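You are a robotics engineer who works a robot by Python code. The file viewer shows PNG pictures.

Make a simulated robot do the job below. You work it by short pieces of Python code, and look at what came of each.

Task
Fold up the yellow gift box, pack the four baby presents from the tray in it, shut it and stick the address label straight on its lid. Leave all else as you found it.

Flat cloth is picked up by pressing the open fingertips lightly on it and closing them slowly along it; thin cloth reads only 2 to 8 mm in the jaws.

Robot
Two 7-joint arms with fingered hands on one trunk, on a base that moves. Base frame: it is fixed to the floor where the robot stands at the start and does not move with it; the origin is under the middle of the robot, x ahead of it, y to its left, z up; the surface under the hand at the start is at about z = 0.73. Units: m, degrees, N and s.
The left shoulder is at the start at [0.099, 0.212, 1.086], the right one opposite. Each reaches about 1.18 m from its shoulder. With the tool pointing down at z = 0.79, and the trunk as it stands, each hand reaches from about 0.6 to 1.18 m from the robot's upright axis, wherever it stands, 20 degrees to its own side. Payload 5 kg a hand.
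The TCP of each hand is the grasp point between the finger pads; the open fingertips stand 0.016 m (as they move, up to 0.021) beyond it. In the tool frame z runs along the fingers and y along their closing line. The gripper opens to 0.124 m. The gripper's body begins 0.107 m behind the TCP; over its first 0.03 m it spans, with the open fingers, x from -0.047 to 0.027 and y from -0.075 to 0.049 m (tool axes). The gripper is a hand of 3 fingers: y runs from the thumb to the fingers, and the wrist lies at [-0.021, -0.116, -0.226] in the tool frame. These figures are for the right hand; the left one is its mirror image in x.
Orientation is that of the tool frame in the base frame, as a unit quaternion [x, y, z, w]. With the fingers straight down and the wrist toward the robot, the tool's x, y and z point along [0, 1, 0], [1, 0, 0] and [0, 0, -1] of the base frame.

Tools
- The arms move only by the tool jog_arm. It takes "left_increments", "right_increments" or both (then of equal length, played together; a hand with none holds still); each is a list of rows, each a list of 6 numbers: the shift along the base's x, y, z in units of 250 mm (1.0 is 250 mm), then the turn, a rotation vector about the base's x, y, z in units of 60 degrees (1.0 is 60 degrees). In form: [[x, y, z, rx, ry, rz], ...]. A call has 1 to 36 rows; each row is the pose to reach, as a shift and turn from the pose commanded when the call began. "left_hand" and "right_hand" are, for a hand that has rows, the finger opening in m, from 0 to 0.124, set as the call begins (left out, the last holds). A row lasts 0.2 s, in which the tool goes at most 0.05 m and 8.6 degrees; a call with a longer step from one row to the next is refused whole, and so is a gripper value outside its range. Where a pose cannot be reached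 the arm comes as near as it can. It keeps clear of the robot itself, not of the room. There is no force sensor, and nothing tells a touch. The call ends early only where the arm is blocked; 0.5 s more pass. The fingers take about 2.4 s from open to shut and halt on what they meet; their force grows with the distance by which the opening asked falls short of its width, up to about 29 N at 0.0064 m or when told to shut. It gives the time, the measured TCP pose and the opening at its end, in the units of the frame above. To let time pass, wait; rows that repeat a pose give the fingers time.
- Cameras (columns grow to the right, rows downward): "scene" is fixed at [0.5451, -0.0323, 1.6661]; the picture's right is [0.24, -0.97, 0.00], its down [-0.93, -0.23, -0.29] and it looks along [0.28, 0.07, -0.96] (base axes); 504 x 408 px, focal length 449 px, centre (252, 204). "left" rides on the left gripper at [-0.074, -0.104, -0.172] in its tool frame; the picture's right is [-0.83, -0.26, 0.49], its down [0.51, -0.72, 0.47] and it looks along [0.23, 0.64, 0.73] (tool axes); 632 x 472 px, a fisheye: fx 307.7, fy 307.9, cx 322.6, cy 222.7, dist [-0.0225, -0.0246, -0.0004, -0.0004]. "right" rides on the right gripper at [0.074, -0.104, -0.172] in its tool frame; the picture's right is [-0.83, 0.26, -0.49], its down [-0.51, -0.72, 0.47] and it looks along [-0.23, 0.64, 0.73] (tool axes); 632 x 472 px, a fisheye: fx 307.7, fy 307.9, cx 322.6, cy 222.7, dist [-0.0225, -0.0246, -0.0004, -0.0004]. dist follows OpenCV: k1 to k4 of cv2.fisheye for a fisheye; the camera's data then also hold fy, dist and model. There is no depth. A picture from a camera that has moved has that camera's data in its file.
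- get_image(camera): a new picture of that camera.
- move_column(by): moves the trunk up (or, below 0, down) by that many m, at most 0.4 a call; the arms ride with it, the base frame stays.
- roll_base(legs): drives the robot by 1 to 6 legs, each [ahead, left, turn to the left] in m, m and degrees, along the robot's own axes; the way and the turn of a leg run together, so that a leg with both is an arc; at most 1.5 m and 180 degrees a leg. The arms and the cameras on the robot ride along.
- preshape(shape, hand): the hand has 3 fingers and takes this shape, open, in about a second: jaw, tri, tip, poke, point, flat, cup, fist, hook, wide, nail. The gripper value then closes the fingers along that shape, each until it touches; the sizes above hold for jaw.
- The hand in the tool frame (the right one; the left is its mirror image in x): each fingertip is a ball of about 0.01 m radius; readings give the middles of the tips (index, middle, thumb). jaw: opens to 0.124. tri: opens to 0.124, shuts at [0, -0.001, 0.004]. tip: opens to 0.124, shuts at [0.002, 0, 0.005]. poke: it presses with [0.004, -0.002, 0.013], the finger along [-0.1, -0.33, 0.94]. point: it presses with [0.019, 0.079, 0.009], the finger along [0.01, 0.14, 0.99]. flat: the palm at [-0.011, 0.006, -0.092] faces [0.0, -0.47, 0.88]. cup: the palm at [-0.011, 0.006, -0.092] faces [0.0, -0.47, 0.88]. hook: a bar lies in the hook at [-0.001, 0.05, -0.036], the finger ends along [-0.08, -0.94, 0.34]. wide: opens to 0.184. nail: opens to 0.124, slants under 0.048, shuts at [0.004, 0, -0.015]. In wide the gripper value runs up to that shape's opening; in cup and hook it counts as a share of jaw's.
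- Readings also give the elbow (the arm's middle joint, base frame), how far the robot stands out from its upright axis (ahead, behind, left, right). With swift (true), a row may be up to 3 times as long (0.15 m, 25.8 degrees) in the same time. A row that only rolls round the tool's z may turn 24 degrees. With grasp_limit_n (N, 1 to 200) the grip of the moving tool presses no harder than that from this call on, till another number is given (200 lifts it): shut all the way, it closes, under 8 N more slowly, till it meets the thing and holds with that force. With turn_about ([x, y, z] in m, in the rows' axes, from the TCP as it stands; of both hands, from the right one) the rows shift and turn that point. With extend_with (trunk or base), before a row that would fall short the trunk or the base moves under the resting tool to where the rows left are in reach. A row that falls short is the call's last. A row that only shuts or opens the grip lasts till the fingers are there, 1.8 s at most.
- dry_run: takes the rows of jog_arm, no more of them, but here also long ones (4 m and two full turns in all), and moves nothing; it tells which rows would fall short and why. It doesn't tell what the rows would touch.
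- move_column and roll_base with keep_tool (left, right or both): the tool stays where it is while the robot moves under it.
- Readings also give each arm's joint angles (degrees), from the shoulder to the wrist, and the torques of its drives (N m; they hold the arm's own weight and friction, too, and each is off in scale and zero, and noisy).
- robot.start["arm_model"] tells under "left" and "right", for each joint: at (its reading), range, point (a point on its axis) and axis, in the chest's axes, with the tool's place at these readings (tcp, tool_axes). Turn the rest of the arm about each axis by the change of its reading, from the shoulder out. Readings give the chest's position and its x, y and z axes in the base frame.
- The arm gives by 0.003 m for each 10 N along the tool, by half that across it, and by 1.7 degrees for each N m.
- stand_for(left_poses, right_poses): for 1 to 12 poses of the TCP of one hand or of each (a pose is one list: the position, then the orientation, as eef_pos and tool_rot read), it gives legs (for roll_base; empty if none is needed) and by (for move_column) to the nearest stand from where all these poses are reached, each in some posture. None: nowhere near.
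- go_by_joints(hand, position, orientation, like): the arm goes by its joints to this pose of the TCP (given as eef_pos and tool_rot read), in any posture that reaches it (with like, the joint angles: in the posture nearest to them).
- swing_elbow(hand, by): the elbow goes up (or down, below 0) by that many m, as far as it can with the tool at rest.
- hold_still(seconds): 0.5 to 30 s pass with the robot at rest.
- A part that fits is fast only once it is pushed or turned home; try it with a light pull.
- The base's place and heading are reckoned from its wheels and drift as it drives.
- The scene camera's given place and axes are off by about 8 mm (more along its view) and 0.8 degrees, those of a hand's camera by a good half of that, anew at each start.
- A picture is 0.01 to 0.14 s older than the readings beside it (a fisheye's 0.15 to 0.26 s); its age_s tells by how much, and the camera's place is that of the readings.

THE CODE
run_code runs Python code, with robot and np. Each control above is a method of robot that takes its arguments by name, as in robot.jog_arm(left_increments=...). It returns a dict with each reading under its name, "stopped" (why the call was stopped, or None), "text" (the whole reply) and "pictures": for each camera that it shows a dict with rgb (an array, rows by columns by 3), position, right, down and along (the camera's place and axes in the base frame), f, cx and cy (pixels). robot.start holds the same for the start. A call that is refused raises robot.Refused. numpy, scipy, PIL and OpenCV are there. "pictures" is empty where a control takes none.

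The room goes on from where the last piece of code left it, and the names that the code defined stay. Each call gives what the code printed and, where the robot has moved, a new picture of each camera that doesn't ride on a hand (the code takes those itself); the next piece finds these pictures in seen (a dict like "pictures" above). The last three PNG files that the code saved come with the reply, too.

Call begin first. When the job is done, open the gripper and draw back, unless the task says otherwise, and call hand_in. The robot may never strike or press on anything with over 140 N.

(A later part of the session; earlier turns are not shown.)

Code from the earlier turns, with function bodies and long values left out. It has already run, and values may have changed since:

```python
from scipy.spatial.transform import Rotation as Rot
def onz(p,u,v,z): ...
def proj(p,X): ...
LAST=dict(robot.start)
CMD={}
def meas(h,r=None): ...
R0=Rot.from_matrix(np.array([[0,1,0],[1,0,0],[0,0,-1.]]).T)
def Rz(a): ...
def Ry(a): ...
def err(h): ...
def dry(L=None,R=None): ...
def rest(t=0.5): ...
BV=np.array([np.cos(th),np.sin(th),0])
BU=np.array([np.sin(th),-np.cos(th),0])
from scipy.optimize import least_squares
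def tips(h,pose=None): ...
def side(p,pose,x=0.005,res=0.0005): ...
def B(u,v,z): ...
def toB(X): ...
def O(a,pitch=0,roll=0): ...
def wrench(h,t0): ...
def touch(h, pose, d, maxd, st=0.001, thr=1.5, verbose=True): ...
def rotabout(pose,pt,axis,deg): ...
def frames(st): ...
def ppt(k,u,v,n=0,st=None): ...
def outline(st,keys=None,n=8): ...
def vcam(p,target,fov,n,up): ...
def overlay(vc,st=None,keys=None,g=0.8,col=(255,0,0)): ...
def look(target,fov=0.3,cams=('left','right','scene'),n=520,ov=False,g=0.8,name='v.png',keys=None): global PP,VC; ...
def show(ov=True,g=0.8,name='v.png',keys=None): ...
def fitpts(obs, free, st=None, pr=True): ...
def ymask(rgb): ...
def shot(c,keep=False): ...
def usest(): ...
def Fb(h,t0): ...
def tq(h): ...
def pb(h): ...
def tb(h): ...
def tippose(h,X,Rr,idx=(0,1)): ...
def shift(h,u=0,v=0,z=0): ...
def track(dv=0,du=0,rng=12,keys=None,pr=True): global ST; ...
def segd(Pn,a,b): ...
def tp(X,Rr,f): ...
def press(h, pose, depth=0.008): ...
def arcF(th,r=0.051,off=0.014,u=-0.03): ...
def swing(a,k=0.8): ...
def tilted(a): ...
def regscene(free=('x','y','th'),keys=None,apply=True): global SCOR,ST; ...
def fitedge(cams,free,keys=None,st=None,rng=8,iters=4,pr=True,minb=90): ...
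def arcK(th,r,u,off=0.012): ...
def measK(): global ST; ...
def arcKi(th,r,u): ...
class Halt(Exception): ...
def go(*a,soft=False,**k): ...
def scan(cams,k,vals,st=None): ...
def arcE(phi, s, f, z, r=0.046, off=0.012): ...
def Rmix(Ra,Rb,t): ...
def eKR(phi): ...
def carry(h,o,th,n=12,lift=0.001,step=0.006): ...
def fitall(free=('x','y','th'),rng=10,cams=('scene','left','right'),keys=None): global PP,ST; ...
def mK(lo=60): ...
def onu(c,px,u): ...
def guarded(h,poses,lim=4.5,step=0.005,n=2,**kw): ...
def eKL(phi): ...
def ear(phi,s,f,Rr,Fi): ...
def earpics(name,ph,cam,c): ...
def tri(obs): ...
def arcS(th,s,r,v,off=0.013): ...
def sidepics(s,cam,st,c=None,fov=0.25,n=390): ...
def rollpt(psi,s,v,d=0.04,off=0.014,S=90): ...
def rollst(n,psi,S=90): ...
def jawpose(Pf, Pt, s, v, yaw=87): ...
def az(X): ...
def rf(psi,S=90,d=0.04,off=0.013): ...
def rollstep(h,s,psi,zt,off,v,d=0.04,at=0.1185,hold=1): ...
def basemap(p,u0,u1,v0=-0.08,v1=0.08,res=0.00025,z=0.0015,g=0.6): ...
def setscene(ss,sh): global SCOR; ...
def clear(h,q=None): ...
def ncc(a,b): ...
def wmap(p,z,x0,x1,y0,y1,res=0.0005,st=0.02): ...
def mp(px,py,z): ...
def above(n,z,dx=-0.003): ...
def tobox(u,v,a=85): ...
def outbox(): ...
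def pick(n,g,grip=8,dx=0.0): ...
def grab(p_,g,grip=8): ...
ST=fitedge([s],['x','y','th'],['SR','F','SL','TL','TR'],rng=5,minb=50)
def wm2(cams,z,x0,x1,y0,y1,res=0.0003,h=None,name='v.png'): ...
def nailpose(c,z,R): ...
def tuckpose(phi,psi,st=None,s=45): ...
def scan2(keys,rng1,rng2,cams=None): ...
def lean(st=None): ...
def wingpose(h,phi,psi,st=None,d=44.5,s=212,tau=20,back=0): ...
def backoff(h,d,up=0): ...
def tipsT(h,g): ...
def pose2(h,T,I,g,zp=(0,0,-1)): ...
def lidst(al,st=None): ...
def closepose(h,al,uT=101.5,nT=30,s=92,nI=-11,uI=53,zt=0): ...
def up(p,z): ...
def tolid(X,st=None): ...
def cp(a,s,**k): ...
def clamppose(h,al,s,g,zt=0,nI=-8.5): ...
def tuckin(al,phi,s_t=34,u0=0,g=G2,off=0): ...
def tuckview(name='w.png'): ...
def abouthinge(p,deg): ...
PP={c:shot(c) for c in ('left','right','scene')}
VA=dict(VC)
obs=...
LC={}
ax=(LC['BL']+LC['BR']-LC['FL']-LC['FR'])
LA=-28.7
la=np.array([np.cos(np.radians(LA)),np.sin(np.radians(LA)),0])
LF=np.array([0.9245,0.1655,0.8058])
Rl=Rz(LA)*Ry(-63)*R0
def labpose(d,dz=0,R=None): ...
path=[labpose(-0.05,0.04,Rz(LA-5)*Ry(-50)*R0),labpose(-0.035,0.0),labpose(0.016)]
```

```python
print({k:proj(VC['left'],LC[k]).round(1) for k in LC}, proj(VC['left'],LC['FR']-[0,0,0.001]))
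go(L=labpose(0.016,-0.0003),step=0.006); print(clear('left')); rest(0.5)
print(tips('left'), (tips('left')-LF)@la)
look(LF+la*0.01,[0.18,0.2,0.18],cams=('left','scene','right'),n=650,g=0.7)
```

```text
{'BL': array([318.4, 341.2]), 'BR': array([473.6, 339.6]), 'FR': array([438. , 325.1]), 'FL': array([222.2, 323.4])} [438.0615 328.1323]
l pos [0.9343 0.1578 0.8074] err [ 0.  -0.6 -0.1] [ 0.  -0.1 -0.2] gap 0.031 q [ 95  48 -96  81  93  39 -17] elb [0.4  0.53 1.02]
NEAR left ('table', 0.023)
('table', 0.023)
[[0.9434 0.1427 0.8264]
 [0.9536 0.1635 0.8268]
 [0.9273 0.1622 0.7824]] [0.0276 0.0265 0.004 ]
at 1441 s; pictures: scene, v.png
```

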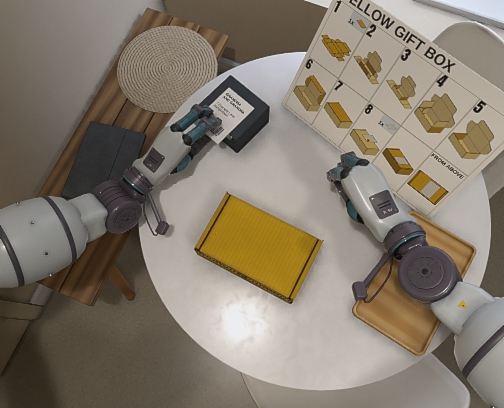

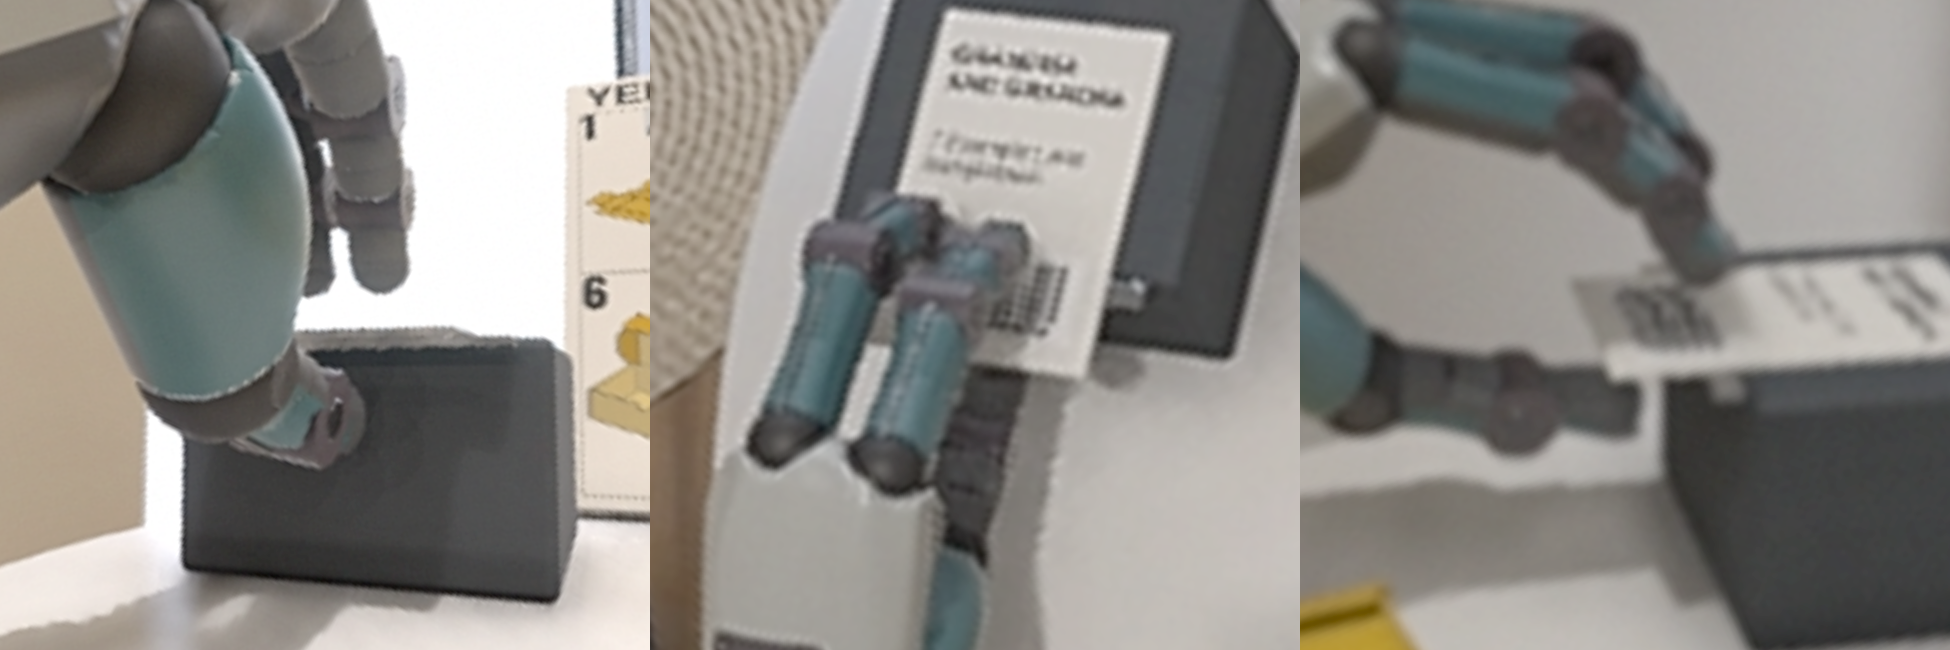

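```python
go(L=CMD['left'],lh=0.0,grasp_limit_n=6,hold=8); rest(0.5)
print(tips('left'), (tips('left')-LF)@la)
look(LF+la*0.035,[0.2,0.2,0.2],cams=('left','scene','right'),n=650,g=0.7)
```

```text
l pos [0.9342 0.1577 0.8077] err [-0.1 -0.7  0.2] [ 0.  -0.3 -0.3] gap 0.0013 q [ 94  48 -96  81  93  40 -17] elb [0.4  0.53 1.02]
NEAR left ('table', 0.022)
[[0.9369 0.1461 0.8135]
 [0.9497 0.1673 0.8144]
 [0.9319 0.1589 0.7961]] [0.0202 0.0213 0.0096]
at 1445 s; pictures: scene, v.png
```

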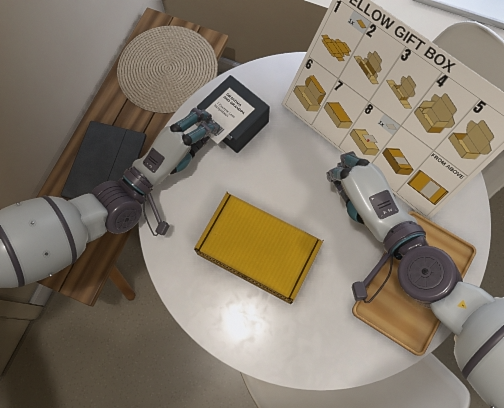

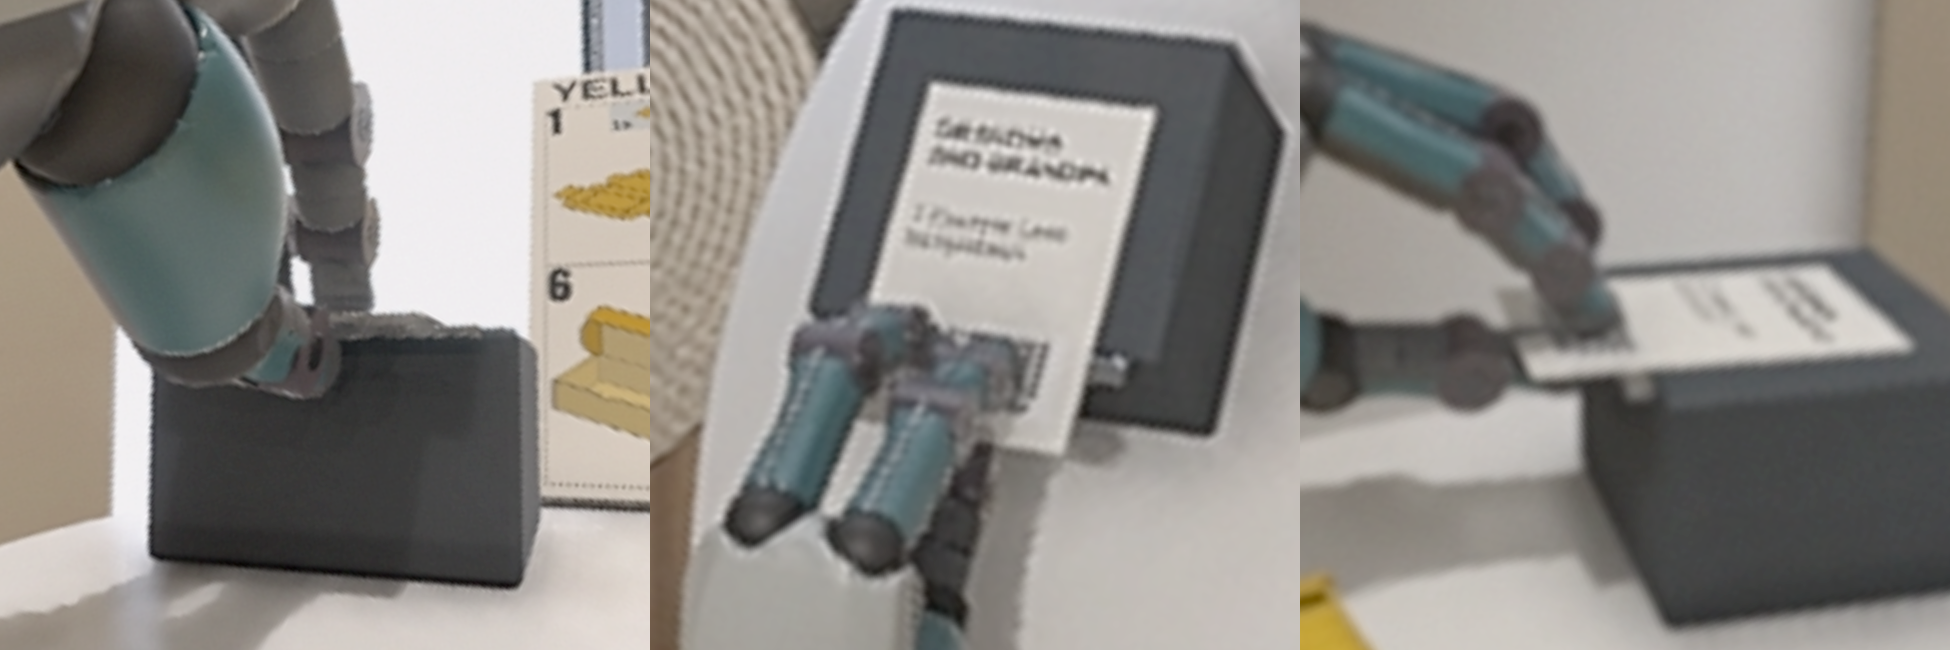

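```python
p=CMD['left']
for k in (1,2,3):
    go(L=(p[0]+k*(-la*0.002+[0,0,0.004]),p[1]),step=0.002,quiet=True); print(k,err('left')[0].round(1),LAST['left_finger_gap'])
rest(0.5)
look(LF+la*0.035,[0.2,0.2,0.2],cams=('left','scene','right'),n=650,g=0.7)
```

```text
NEAR left ('table', 0.026)
1 [-0.7 -0.9  0.3] 0.0015
NEAR left ('table', 0.031)
2 [ 0.  -0.6 -0.9] 0.0015
NEAR left ('table', 0.036)
3 [-0.1  0.4  0.1] 0.0014
at 1448 s; pictures: scene, v.png
```

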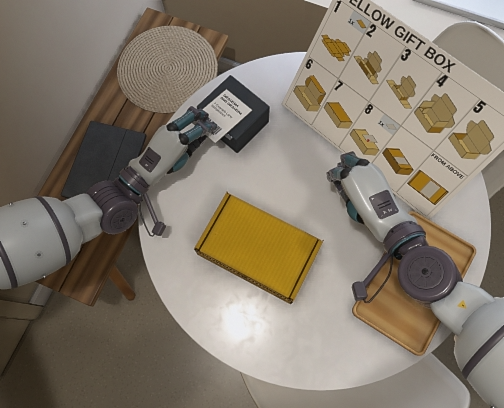

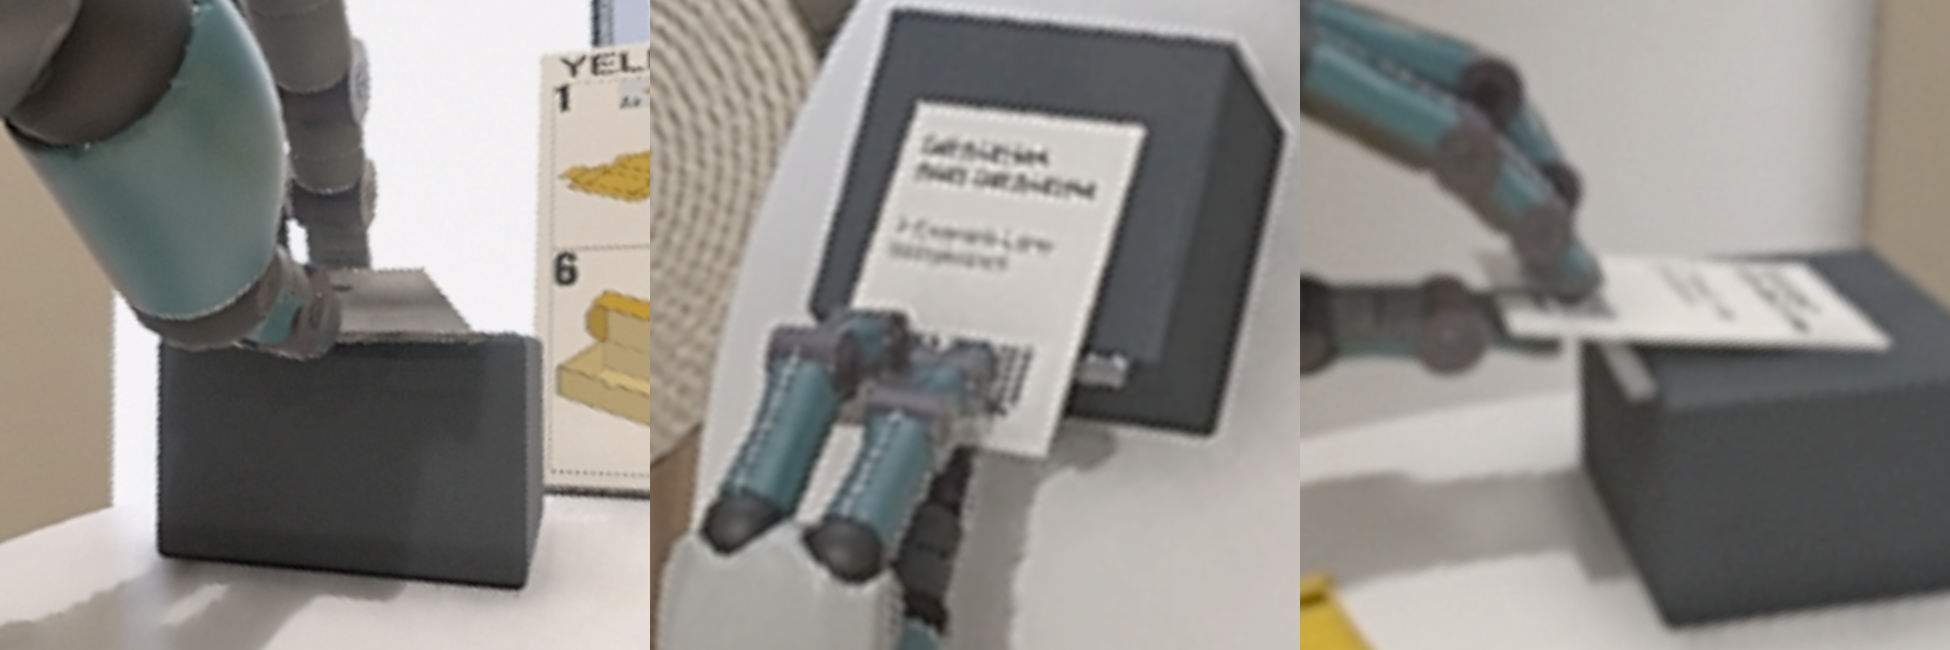

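```python
p=CMD['left']
go(L=(p[0]-la*0.006+[0,0,0.06],p[1]),step=0.005)
rest(0.8)
look(meas('left')[0]+la*0.04-[0,0,0.02],[0.22,0.22,0.22],cams=('left','scene','right'),n=650,g=0.7)
```

```text
l pos [0.9242 0.1635 0.8807] err [ 0.4 -0.7  1.2] [ 0.1 -0.1 -0.1] gap 0.0012 q [ 98  53 -94  90 100  35 -23] elb [0.39 0.56 1.06]
at 1452 s; pictures: scene, v.png
```

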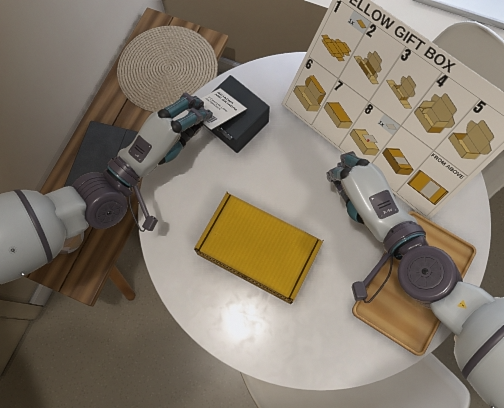

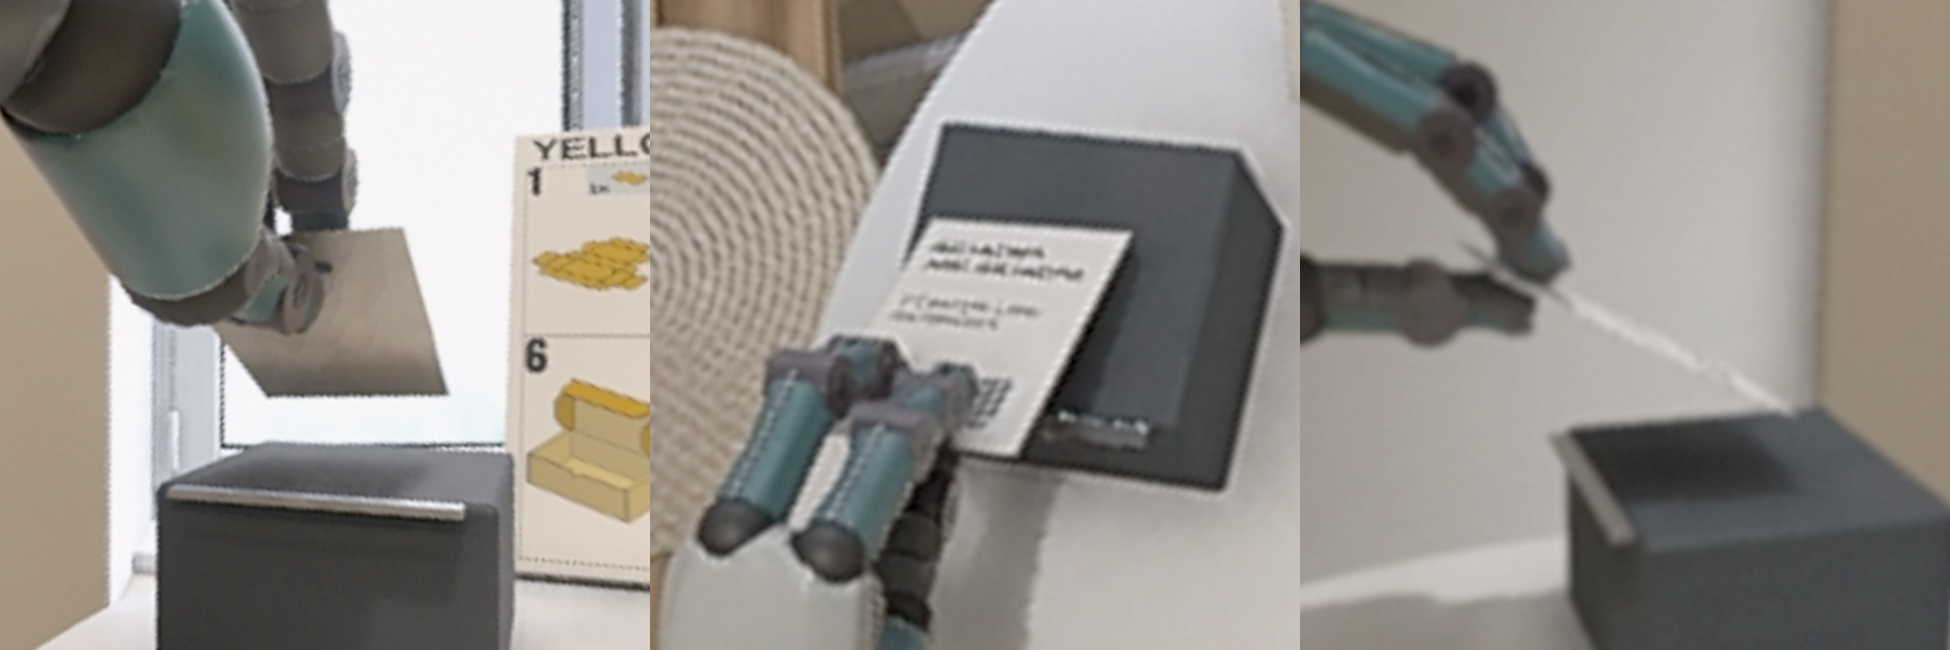

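```python
go(R=[(B(0.16,0.10,0.17),O(70,-15))],step=0.02,rstep=5)
pth=[(B(-0.19,0.12,0.17),O(-12,-62)),(B(-0.10,0.0,0.17),O(-5,-60)),(B(0.019,-0.045,0.16),O(0,-60))]
print(dry(L=pth))
for q in pth: go(L=q,step=0.012,rstep=3); print(clear('left'))
rest(0.8)
ST.update(lidst(0)); ST.update(tuck=88,wL=90,wR=90)
look(B(0.019,0.0,0.115),[0.25,0.28,0.25],cams=('left','scene','right'),n=650,g=0.8)
```

```text
r pos [ 0.777  -0.1811  0.899 ] err [ 1.   0.6 -1. ] [ 0.3 -0.  -0.2] gap 0.0003 q [ 145   46 -136   98  -21   16  116] elb [ 0.38 -0.55  1.3 ]
every row is in reach
left fingertips at the last pose, as now bent (base frame): [[0.676, -0.02, 0.896], [0.681, 0.003, 0.895], [0.668, -0.01, 0.881]]
l pos [0.8786 0.1523 0.9007] err [-1.9 -0.6  0.7] [-0.1  0.4 -0.1] gap 0.0012 q [ 98  57 -93 100 114  37 -39] elb [0.37 0.58 1.06]
('handle', 0.07)
l pos [0.7428 0.0953 0.8986] err [ 0.6  0.5 -1.4] [-0.3  0.2 -0.1] gap 0.0004 q [ 95  59 -96 123 132  57 -66] elb [0.35 0.59 1.05]
('handle', 0.056)
l pos [ 0.6683 -0.0109  0.8895] err [-1.3 -1.2 -0.5] [-0.3 -0.  -0.1] gap 0.0004 q [ 90  45 -98 129 135  78 -80] elb [0.41 0.51 0.99]
('table', 0.127)
at 1462 s; pictures: scene, v.png
```

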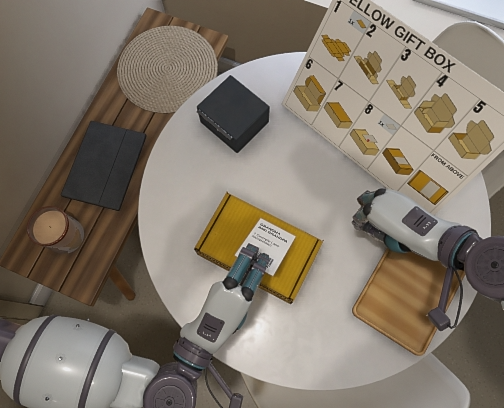

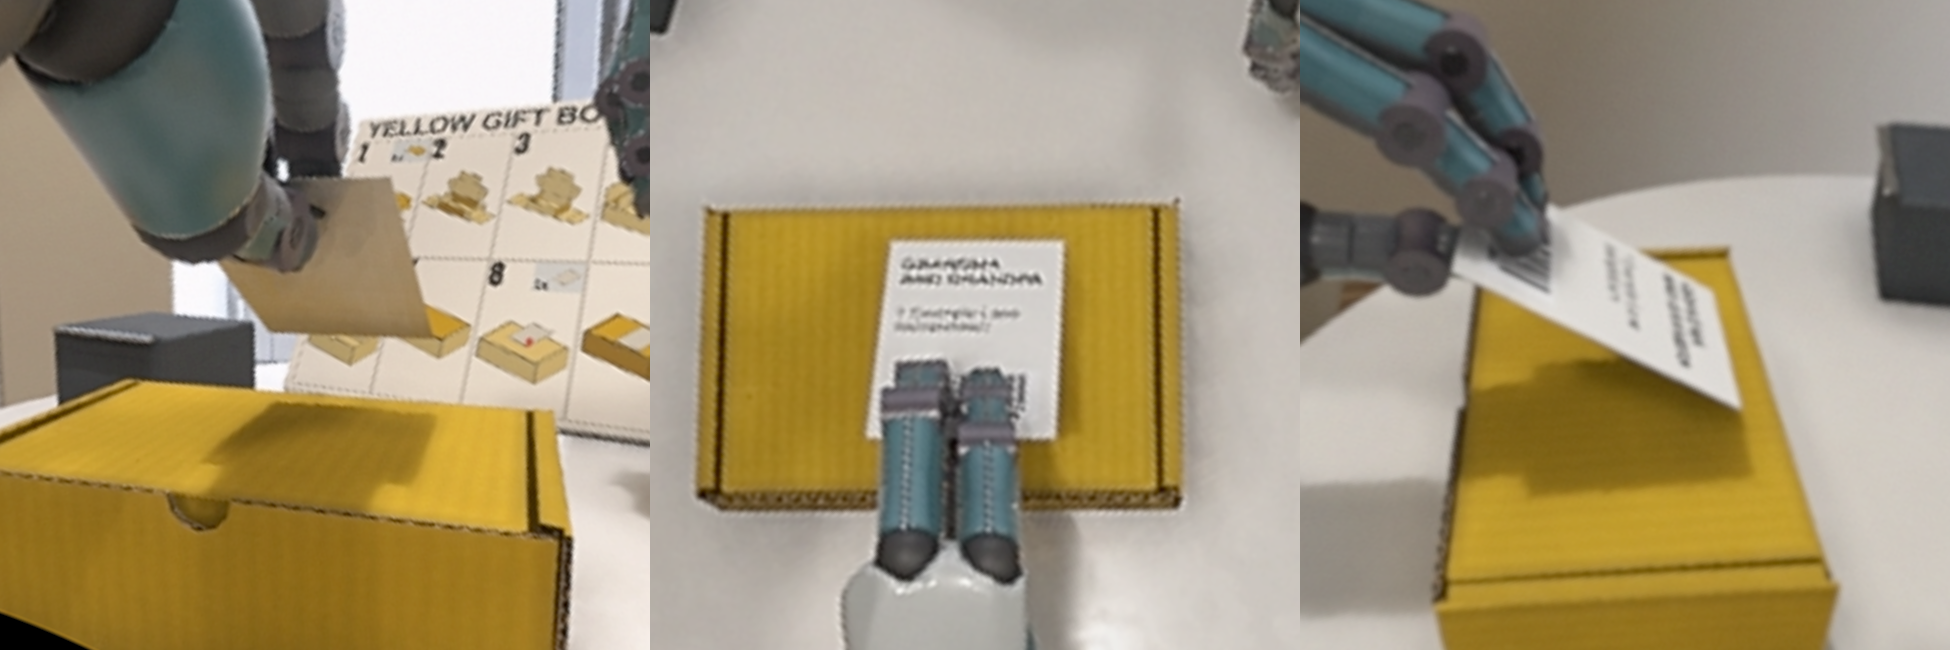

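```python
LM={'BL':(-0.038,0.057),'BR':(0.038,0.057),'FR':(0.038,-0.057),'FL':(-0.038,-0.057)}
def boxR(): return Rot.from_matrix(np.c_[BU,BV,[0,0,1]])
def fitlabel(obs,x0,flat=False):
    def pts(x):
        Q=boxR()*Rot.from_euler('ZXY',x[3:],degrees=True); return {k:B(*(x[:3]/1000))+Q.apply([*v,0]) for k,v in LM.items()},Q
    def f(x):
        P_,_=pts(x); r=np.concatenate([proj(VC[c],P_[k])-np.array(px) for c,d in obs.items() for k,px in d.items()])
        return np.r_[r,(x[4:]*50 if flat else [])]
    r=least_squares(f,np.array(x0,float)); P_,Q=pts(r.x)
    print('centre',r.x[:3].round(1),'yaw,pitch,roll',r.x[3:].round(1),'res',np.round(r.fun,0)); print({k:(toB(v)*1000).round(1).tolist() for k,v in P_.items()})
    return B(*(r.x[:3]/1000)),Q
for c in PP: fitedge([PP[c]],['x','y','th'],rng=5,minb=40)
st=fitedge([PP[c] for c in PP],['x','y','th'],rng=5,minb=40); ST.update(st); usest()
obs={'left':{'FR':(389,178),'BR':(433,338),'BL':(272,331)},'scene':{'BL':(241,241),'BR':(414,241),'FR':(406,439),'FL':(216,437)},'right':{'BR':(440,409),'BL':(412,287),'FR':(152,275)}}
Lc,Lq=fitlabel(obs,[19,0,135,0,-30,0])
for k,px in {'bl':(77,211),'br':(504,208),'fr':(511,489),'fl':(72,490)}.items(): print(k,(toB(onz(VC['scene'],*px,0.799))*1000).round(1))
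show(True,keys=['lid','F','TL','TR'])
```

```text
{'x': 0.7193, 'y': -0.0009, 'th': -14.1029} n 185 mad 0.14
{'x': 0.7149, 'y': -0.0018, 'th': -12.9808} n 224 mad 0.76
{'x': 0.7146, 'y': -0.0016, 'th': -14.9693} n 268 mad 0.64
{'x': 0.7173, 'y': -0.0013, 'th': -14.1991} n 639 mad 0.55
centre [ 18.8  -7.2 134.9] yaw,pitch,roll [ -1.2 -32.4   0.1] res [ 3.  2.  3.  3. -3.  1. -0. -2. -1. -1. -1.  0.  0. -0.  1. -2.  1.  1. -3. -3.]
{'BL': [-18.2, 41.7, 104.4], 'BR': [57.8, 40.1, 104.2], 'FR': [55.9, -56.1, 165.3], 'FL': [-20.1, -54.5, 165.5]}
bl [-98.9  65.   69. ]
br [98.6 63.3 69. ]
fr [ 99.7 -65.5  69. ]
fl [-97.7 -64.9  69. ]
at 1462 s; pictures: v.png
```

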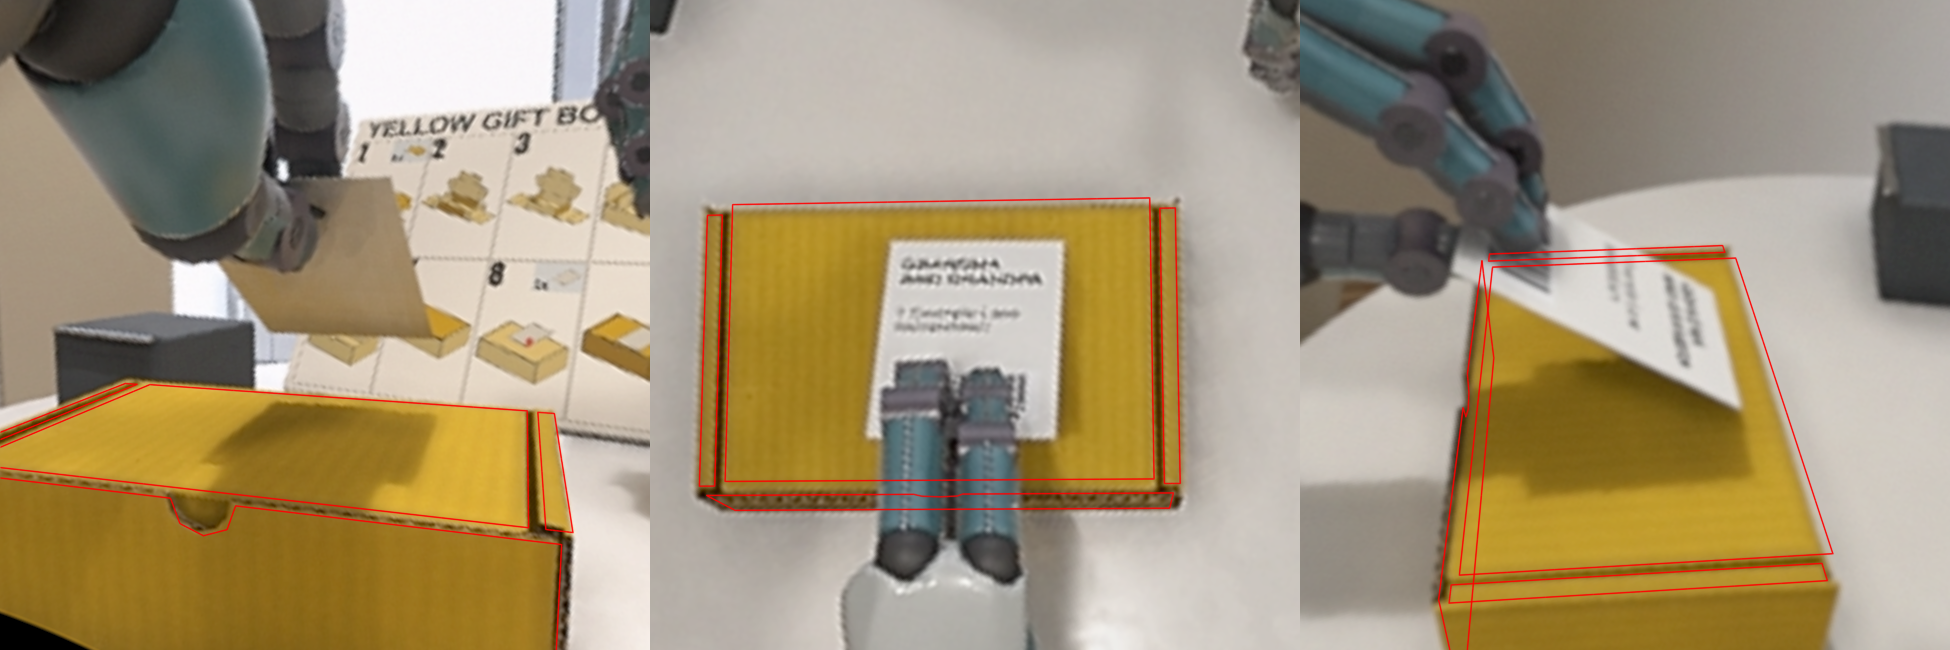

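```python
pm=meas('left'); mid=np.array([0,0,0.0045])
E=Lc+Lq.apply([0,0.057,0]); Pm=pm[0]+pm[1].apply(mid); dE=E-Pm; Lr=np.linalg.norm(toB(E)[1:]-toB(Pm)[1:]); du=(Rz(1.2).apply(dE))@BU
print(Lr,du,np.degrees(np.arctan2(-dE[2],dE@BV)))
Rlab=Rz(1.2)*pm[1]; ZL=0.0695; EU,EV=0.0193,0.0565
def labarc(beta,dz=0,dp=0):
    b=np.radians(beta); return tp(B(EU-du,EV-Lr*np.cos(b),ZL+Lr*np.sin(b)+dz),Rot.from_rotvec(BU*np.radians(dp))*Rlab,mid)
go(L=[labarc(33,0.015),labarc(33,0.004)],step=0.005,rstep=2); rest(0.8)
look(B(0.019,0.02,0.085),[0.2,0.25,0.2],cams=('left','scene','right'),n=650,g=0.8)
```

```text
0.09756405373497384 -0.002914915527718641 32.773449252255006
l pos [ 0.6834 -0.0168  0.8584] err [-0.1 -1.1 -0.5] [-0.1  0.   0.1] gap 0.0004 q [ 88  43 -98 124 133  78 -78] elb [0.41 0.49 0.97]
at 1465 s; pictures: scene, v.png
```

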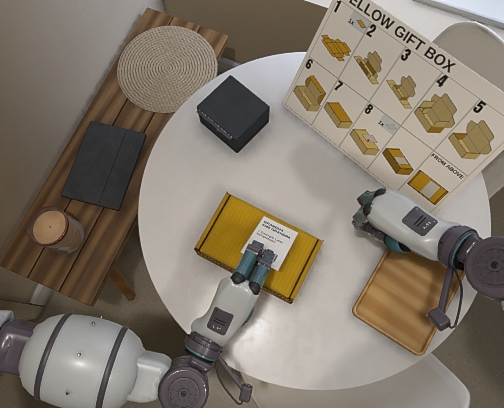

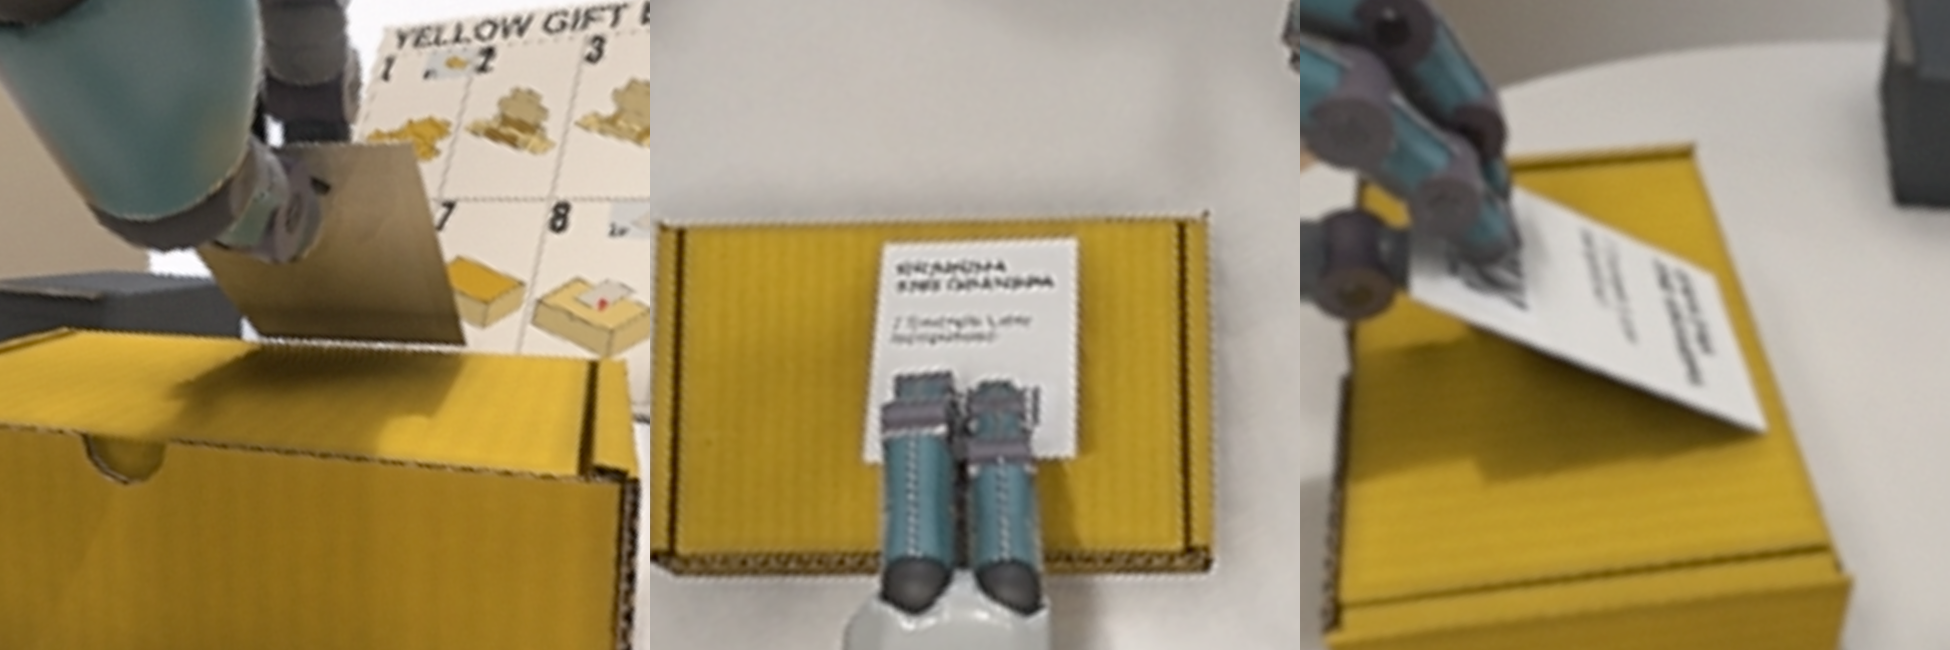

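```python
obs={'left':{'FR':(411,144),'BR':(466,345),'BL':(259,337)},'scene':{'BL':(235,242),'BR':(428,238),'FR':(426,457),'FL':(215,462)},'right':{'BR':(467,433),'BL':(412,273)}}
_=fitlabel(obs,[19,0,105,0,-30,0])
for k,px in {'bl':(34,226),'br':(531,217),'fr':(535,548),'fl':(28,553)}.items(): print(k,(toB(onz(VC['scene'],*px,0.799))*1000).round(1))
for k in ('BL','BR'): print(k,(toB(onz(VC['scene'],*obs['scene'][k],0.8035))*1000).round(1),(toB(onz(VC['right'],*obs['right'][k],0.8035))*1000).round(1))
for px in [(393,155),(527,548)]: print((toB(onz(VC['right'],*px,0.799))*1000).round(1))
```

```text
centre [ 20.6   7.9 104.3] yaw,pitch,roll [  0.1 -32.3  -0.3] res [ 1. -0.  4.  3. -0.  2. -1.  1. -1.  0. -0.  2. -1. -0.  0. -4.  1. -1.]
{'BL': [-17.4, 56.0, 73.6], 'BR': [58.6, 56.2, 73.9], 'FR': [58.7, -40.1, 134.9], 'FL': [-17.3, -40.4, 134.6]}
bl [-98.4  65.3  69. ]
br [99.3 65.4 69. ]
fr [ 98.3 -64.9  69. ]
fl [-97.2 -65.3  69. ]
BL [-17.2  56.2  73.5] [-16.9  55.4  73.5]
BR [58.8 56.5 73.5] [59.5 56.  73.5]
[-99.3  64.8  69. ]
[99.  63.1 69. ]
at 1465 s; pictures: none, as the robot has not moved
```

```python
EU-=0.001; EV+=0.0006
go(L=[labarc(33,0.002),labarc(32.5,0)],step=0.002,quiet=True)
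go(L=[labarc(b,0,(32-b)*0.1) for b in (29,26,23,20)],step=0.003); rest(0.8)
look(B(0.019,0.02,0.085),[0.2,0.25,0.2],cams=('left','scene','right'),n=650,g=0.8)
```

```text
l pos [ 0.6755 -0.0135  0.8355] err [ 0.8 -1.   0.5] [-0.1  0.3  0.1] gap 0.0 q [ 86  43 -99 123 129  79 -76] elb [0.4  0.49 0.96]
at 1469 s; pictures: scene, v.png
```

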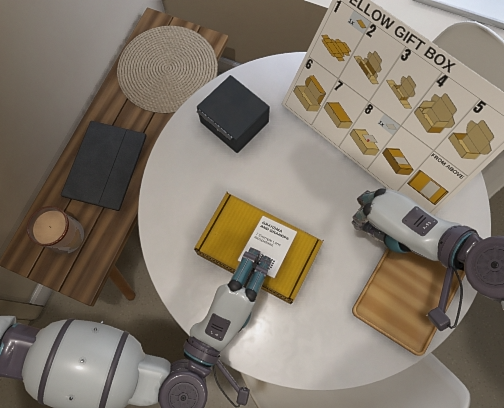

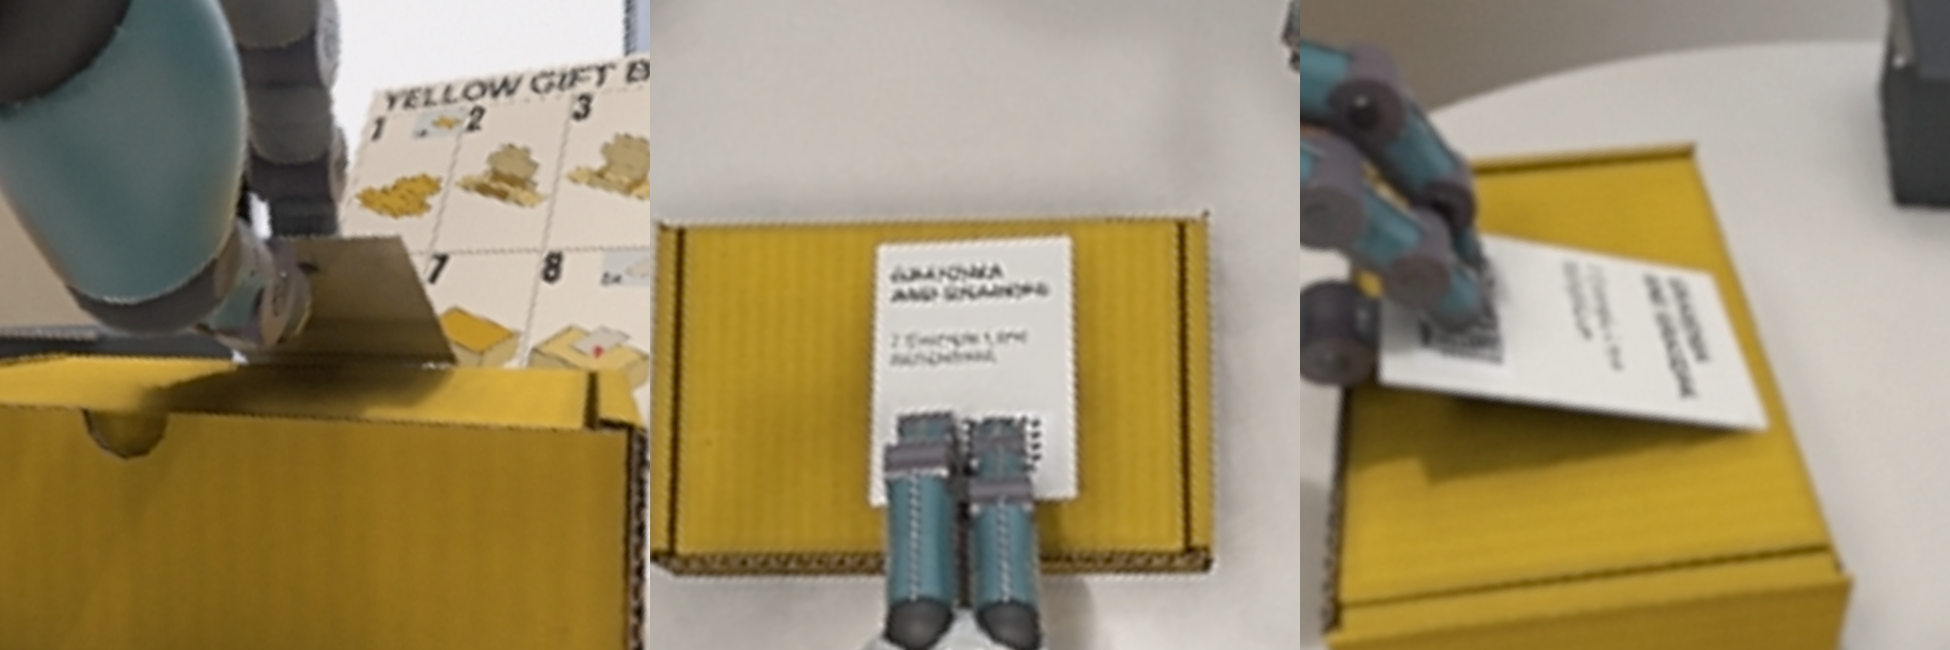

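```python
obs={'left':{'FR':(400,237),'BR':(457,364)},'scene':{'BL':(228,244),'BR':(422,236),'FR':(427,497),'FL':(220,504)},'right':{'BR':(467,430),'BL':(409,272),'FR':(80,383)}}
_=fitlabel(obs,[19,0,90,0,-20,0]); print(tb('left'))
go(L=[labarc(b,0,(32-b)*0.1) for b in (17,14.5)],step=0.003); rest(0.8); print(tb('left'))
look(B(0.019,0.02,0.085),[0.2,0.25,0.2],cams=('left','scene','right'),n=650,g=0.8)
```

```text
centre [18.6  2.7 88.7] yaw,pitch,roll [  1.4 -18.5   0.2] res [ 1.  0.  3.  1. -1.  1. -3.  1. -1.  1.  0.  1.  1. -1.  2.  0. -1. -1.]
{'BL': [-20.7, 55.9, 70.8], 'BR': [55.3, 57.6, 70.5], 'FR': [57.9, -50.4, 106.7], 'FL': [-18.1, -52.2, 107.0]}
[[ 29.5 -30.1 110.5]
 [  7.2 -29.5 111.1]
 [ 23.1 -39.5  95.6]]
l pos [ 0.6722 -0.0125  0.8268] err [ 0.2 -0.7  0.7] [0.1 0.2 0.1] gap 0.0011 q [  86   42 -100  122  127   79  -75] elb [0.4  0.49 0.95]
[[ 29.4 -33.7 101.7]
 [  7.2 -33.1 102.5]
 [ 23.  -42.9  86.7]]
at 1471 s; pictures: scene, v.png
```

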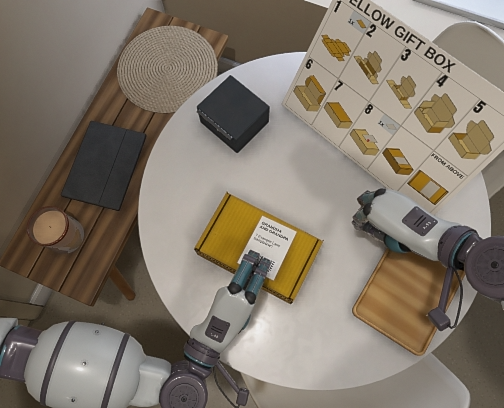

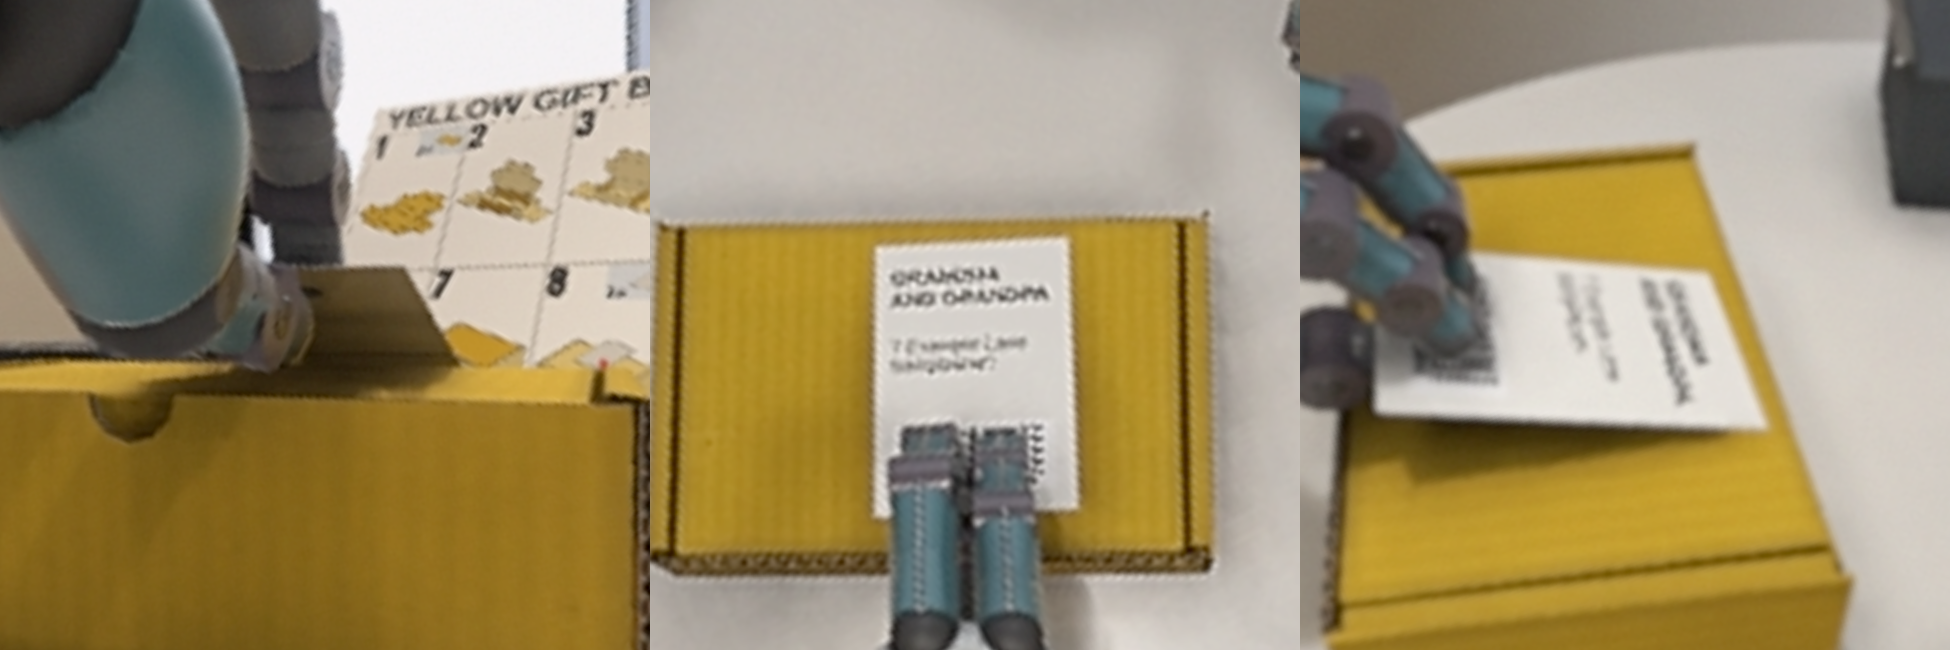

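```python
obs={'left':{'FR':(406,268),'BR':(459,366)},'scene':{'BL':(225,246),'BR':(419,237),'FR':(430,508),'FL':(224,517)},'right':{'BR':(469,430),'BL':(407,271),'FR':(75,413)}}
Lc2,Lq2=fitlabel(obs,[19,0,90,0,-15,0])
p=CMD['left']; Q=Rz(-1.7); pn_=(Lc2+Q.apply(p[0]-Lc2)+BU*0.0005,Q*p[1])
go(L=pn_,step=0.001,rstep=0.5); rest(0.8)
look(B(0.019,0.02,0.085),[0.2,0.25,0.2],cams=('left','scene','right'),n=650,g=0.8)
```

```text
centre [19.2  1.1 84.3] yaw,pitch,roll [  2.3 -13.5   0.7] res [-2. -1.  1.  2.  1.  0. -1. -0.  1.  0.  3.  0. -0. -2.  1. -0. -0.  0.]
{'BL': [-21.0, 55.0, 71.4], 'BR': [54.9, 57.9, 70.5], 'FR': [59.5, -52.9, 97.1], 'FL': [-16.5, -55.8, 98.0]}
l pos [ 0.6721 -0.0129  0.8268] err [-0.  -1.9  0.7] [-0.2  0.  -0. ] gap 0.0014 q [  86   44 -100  122  126   77  -73] elb [0.4  0.5  0.96]
at 1473 s; pictures: scene, v.png
```

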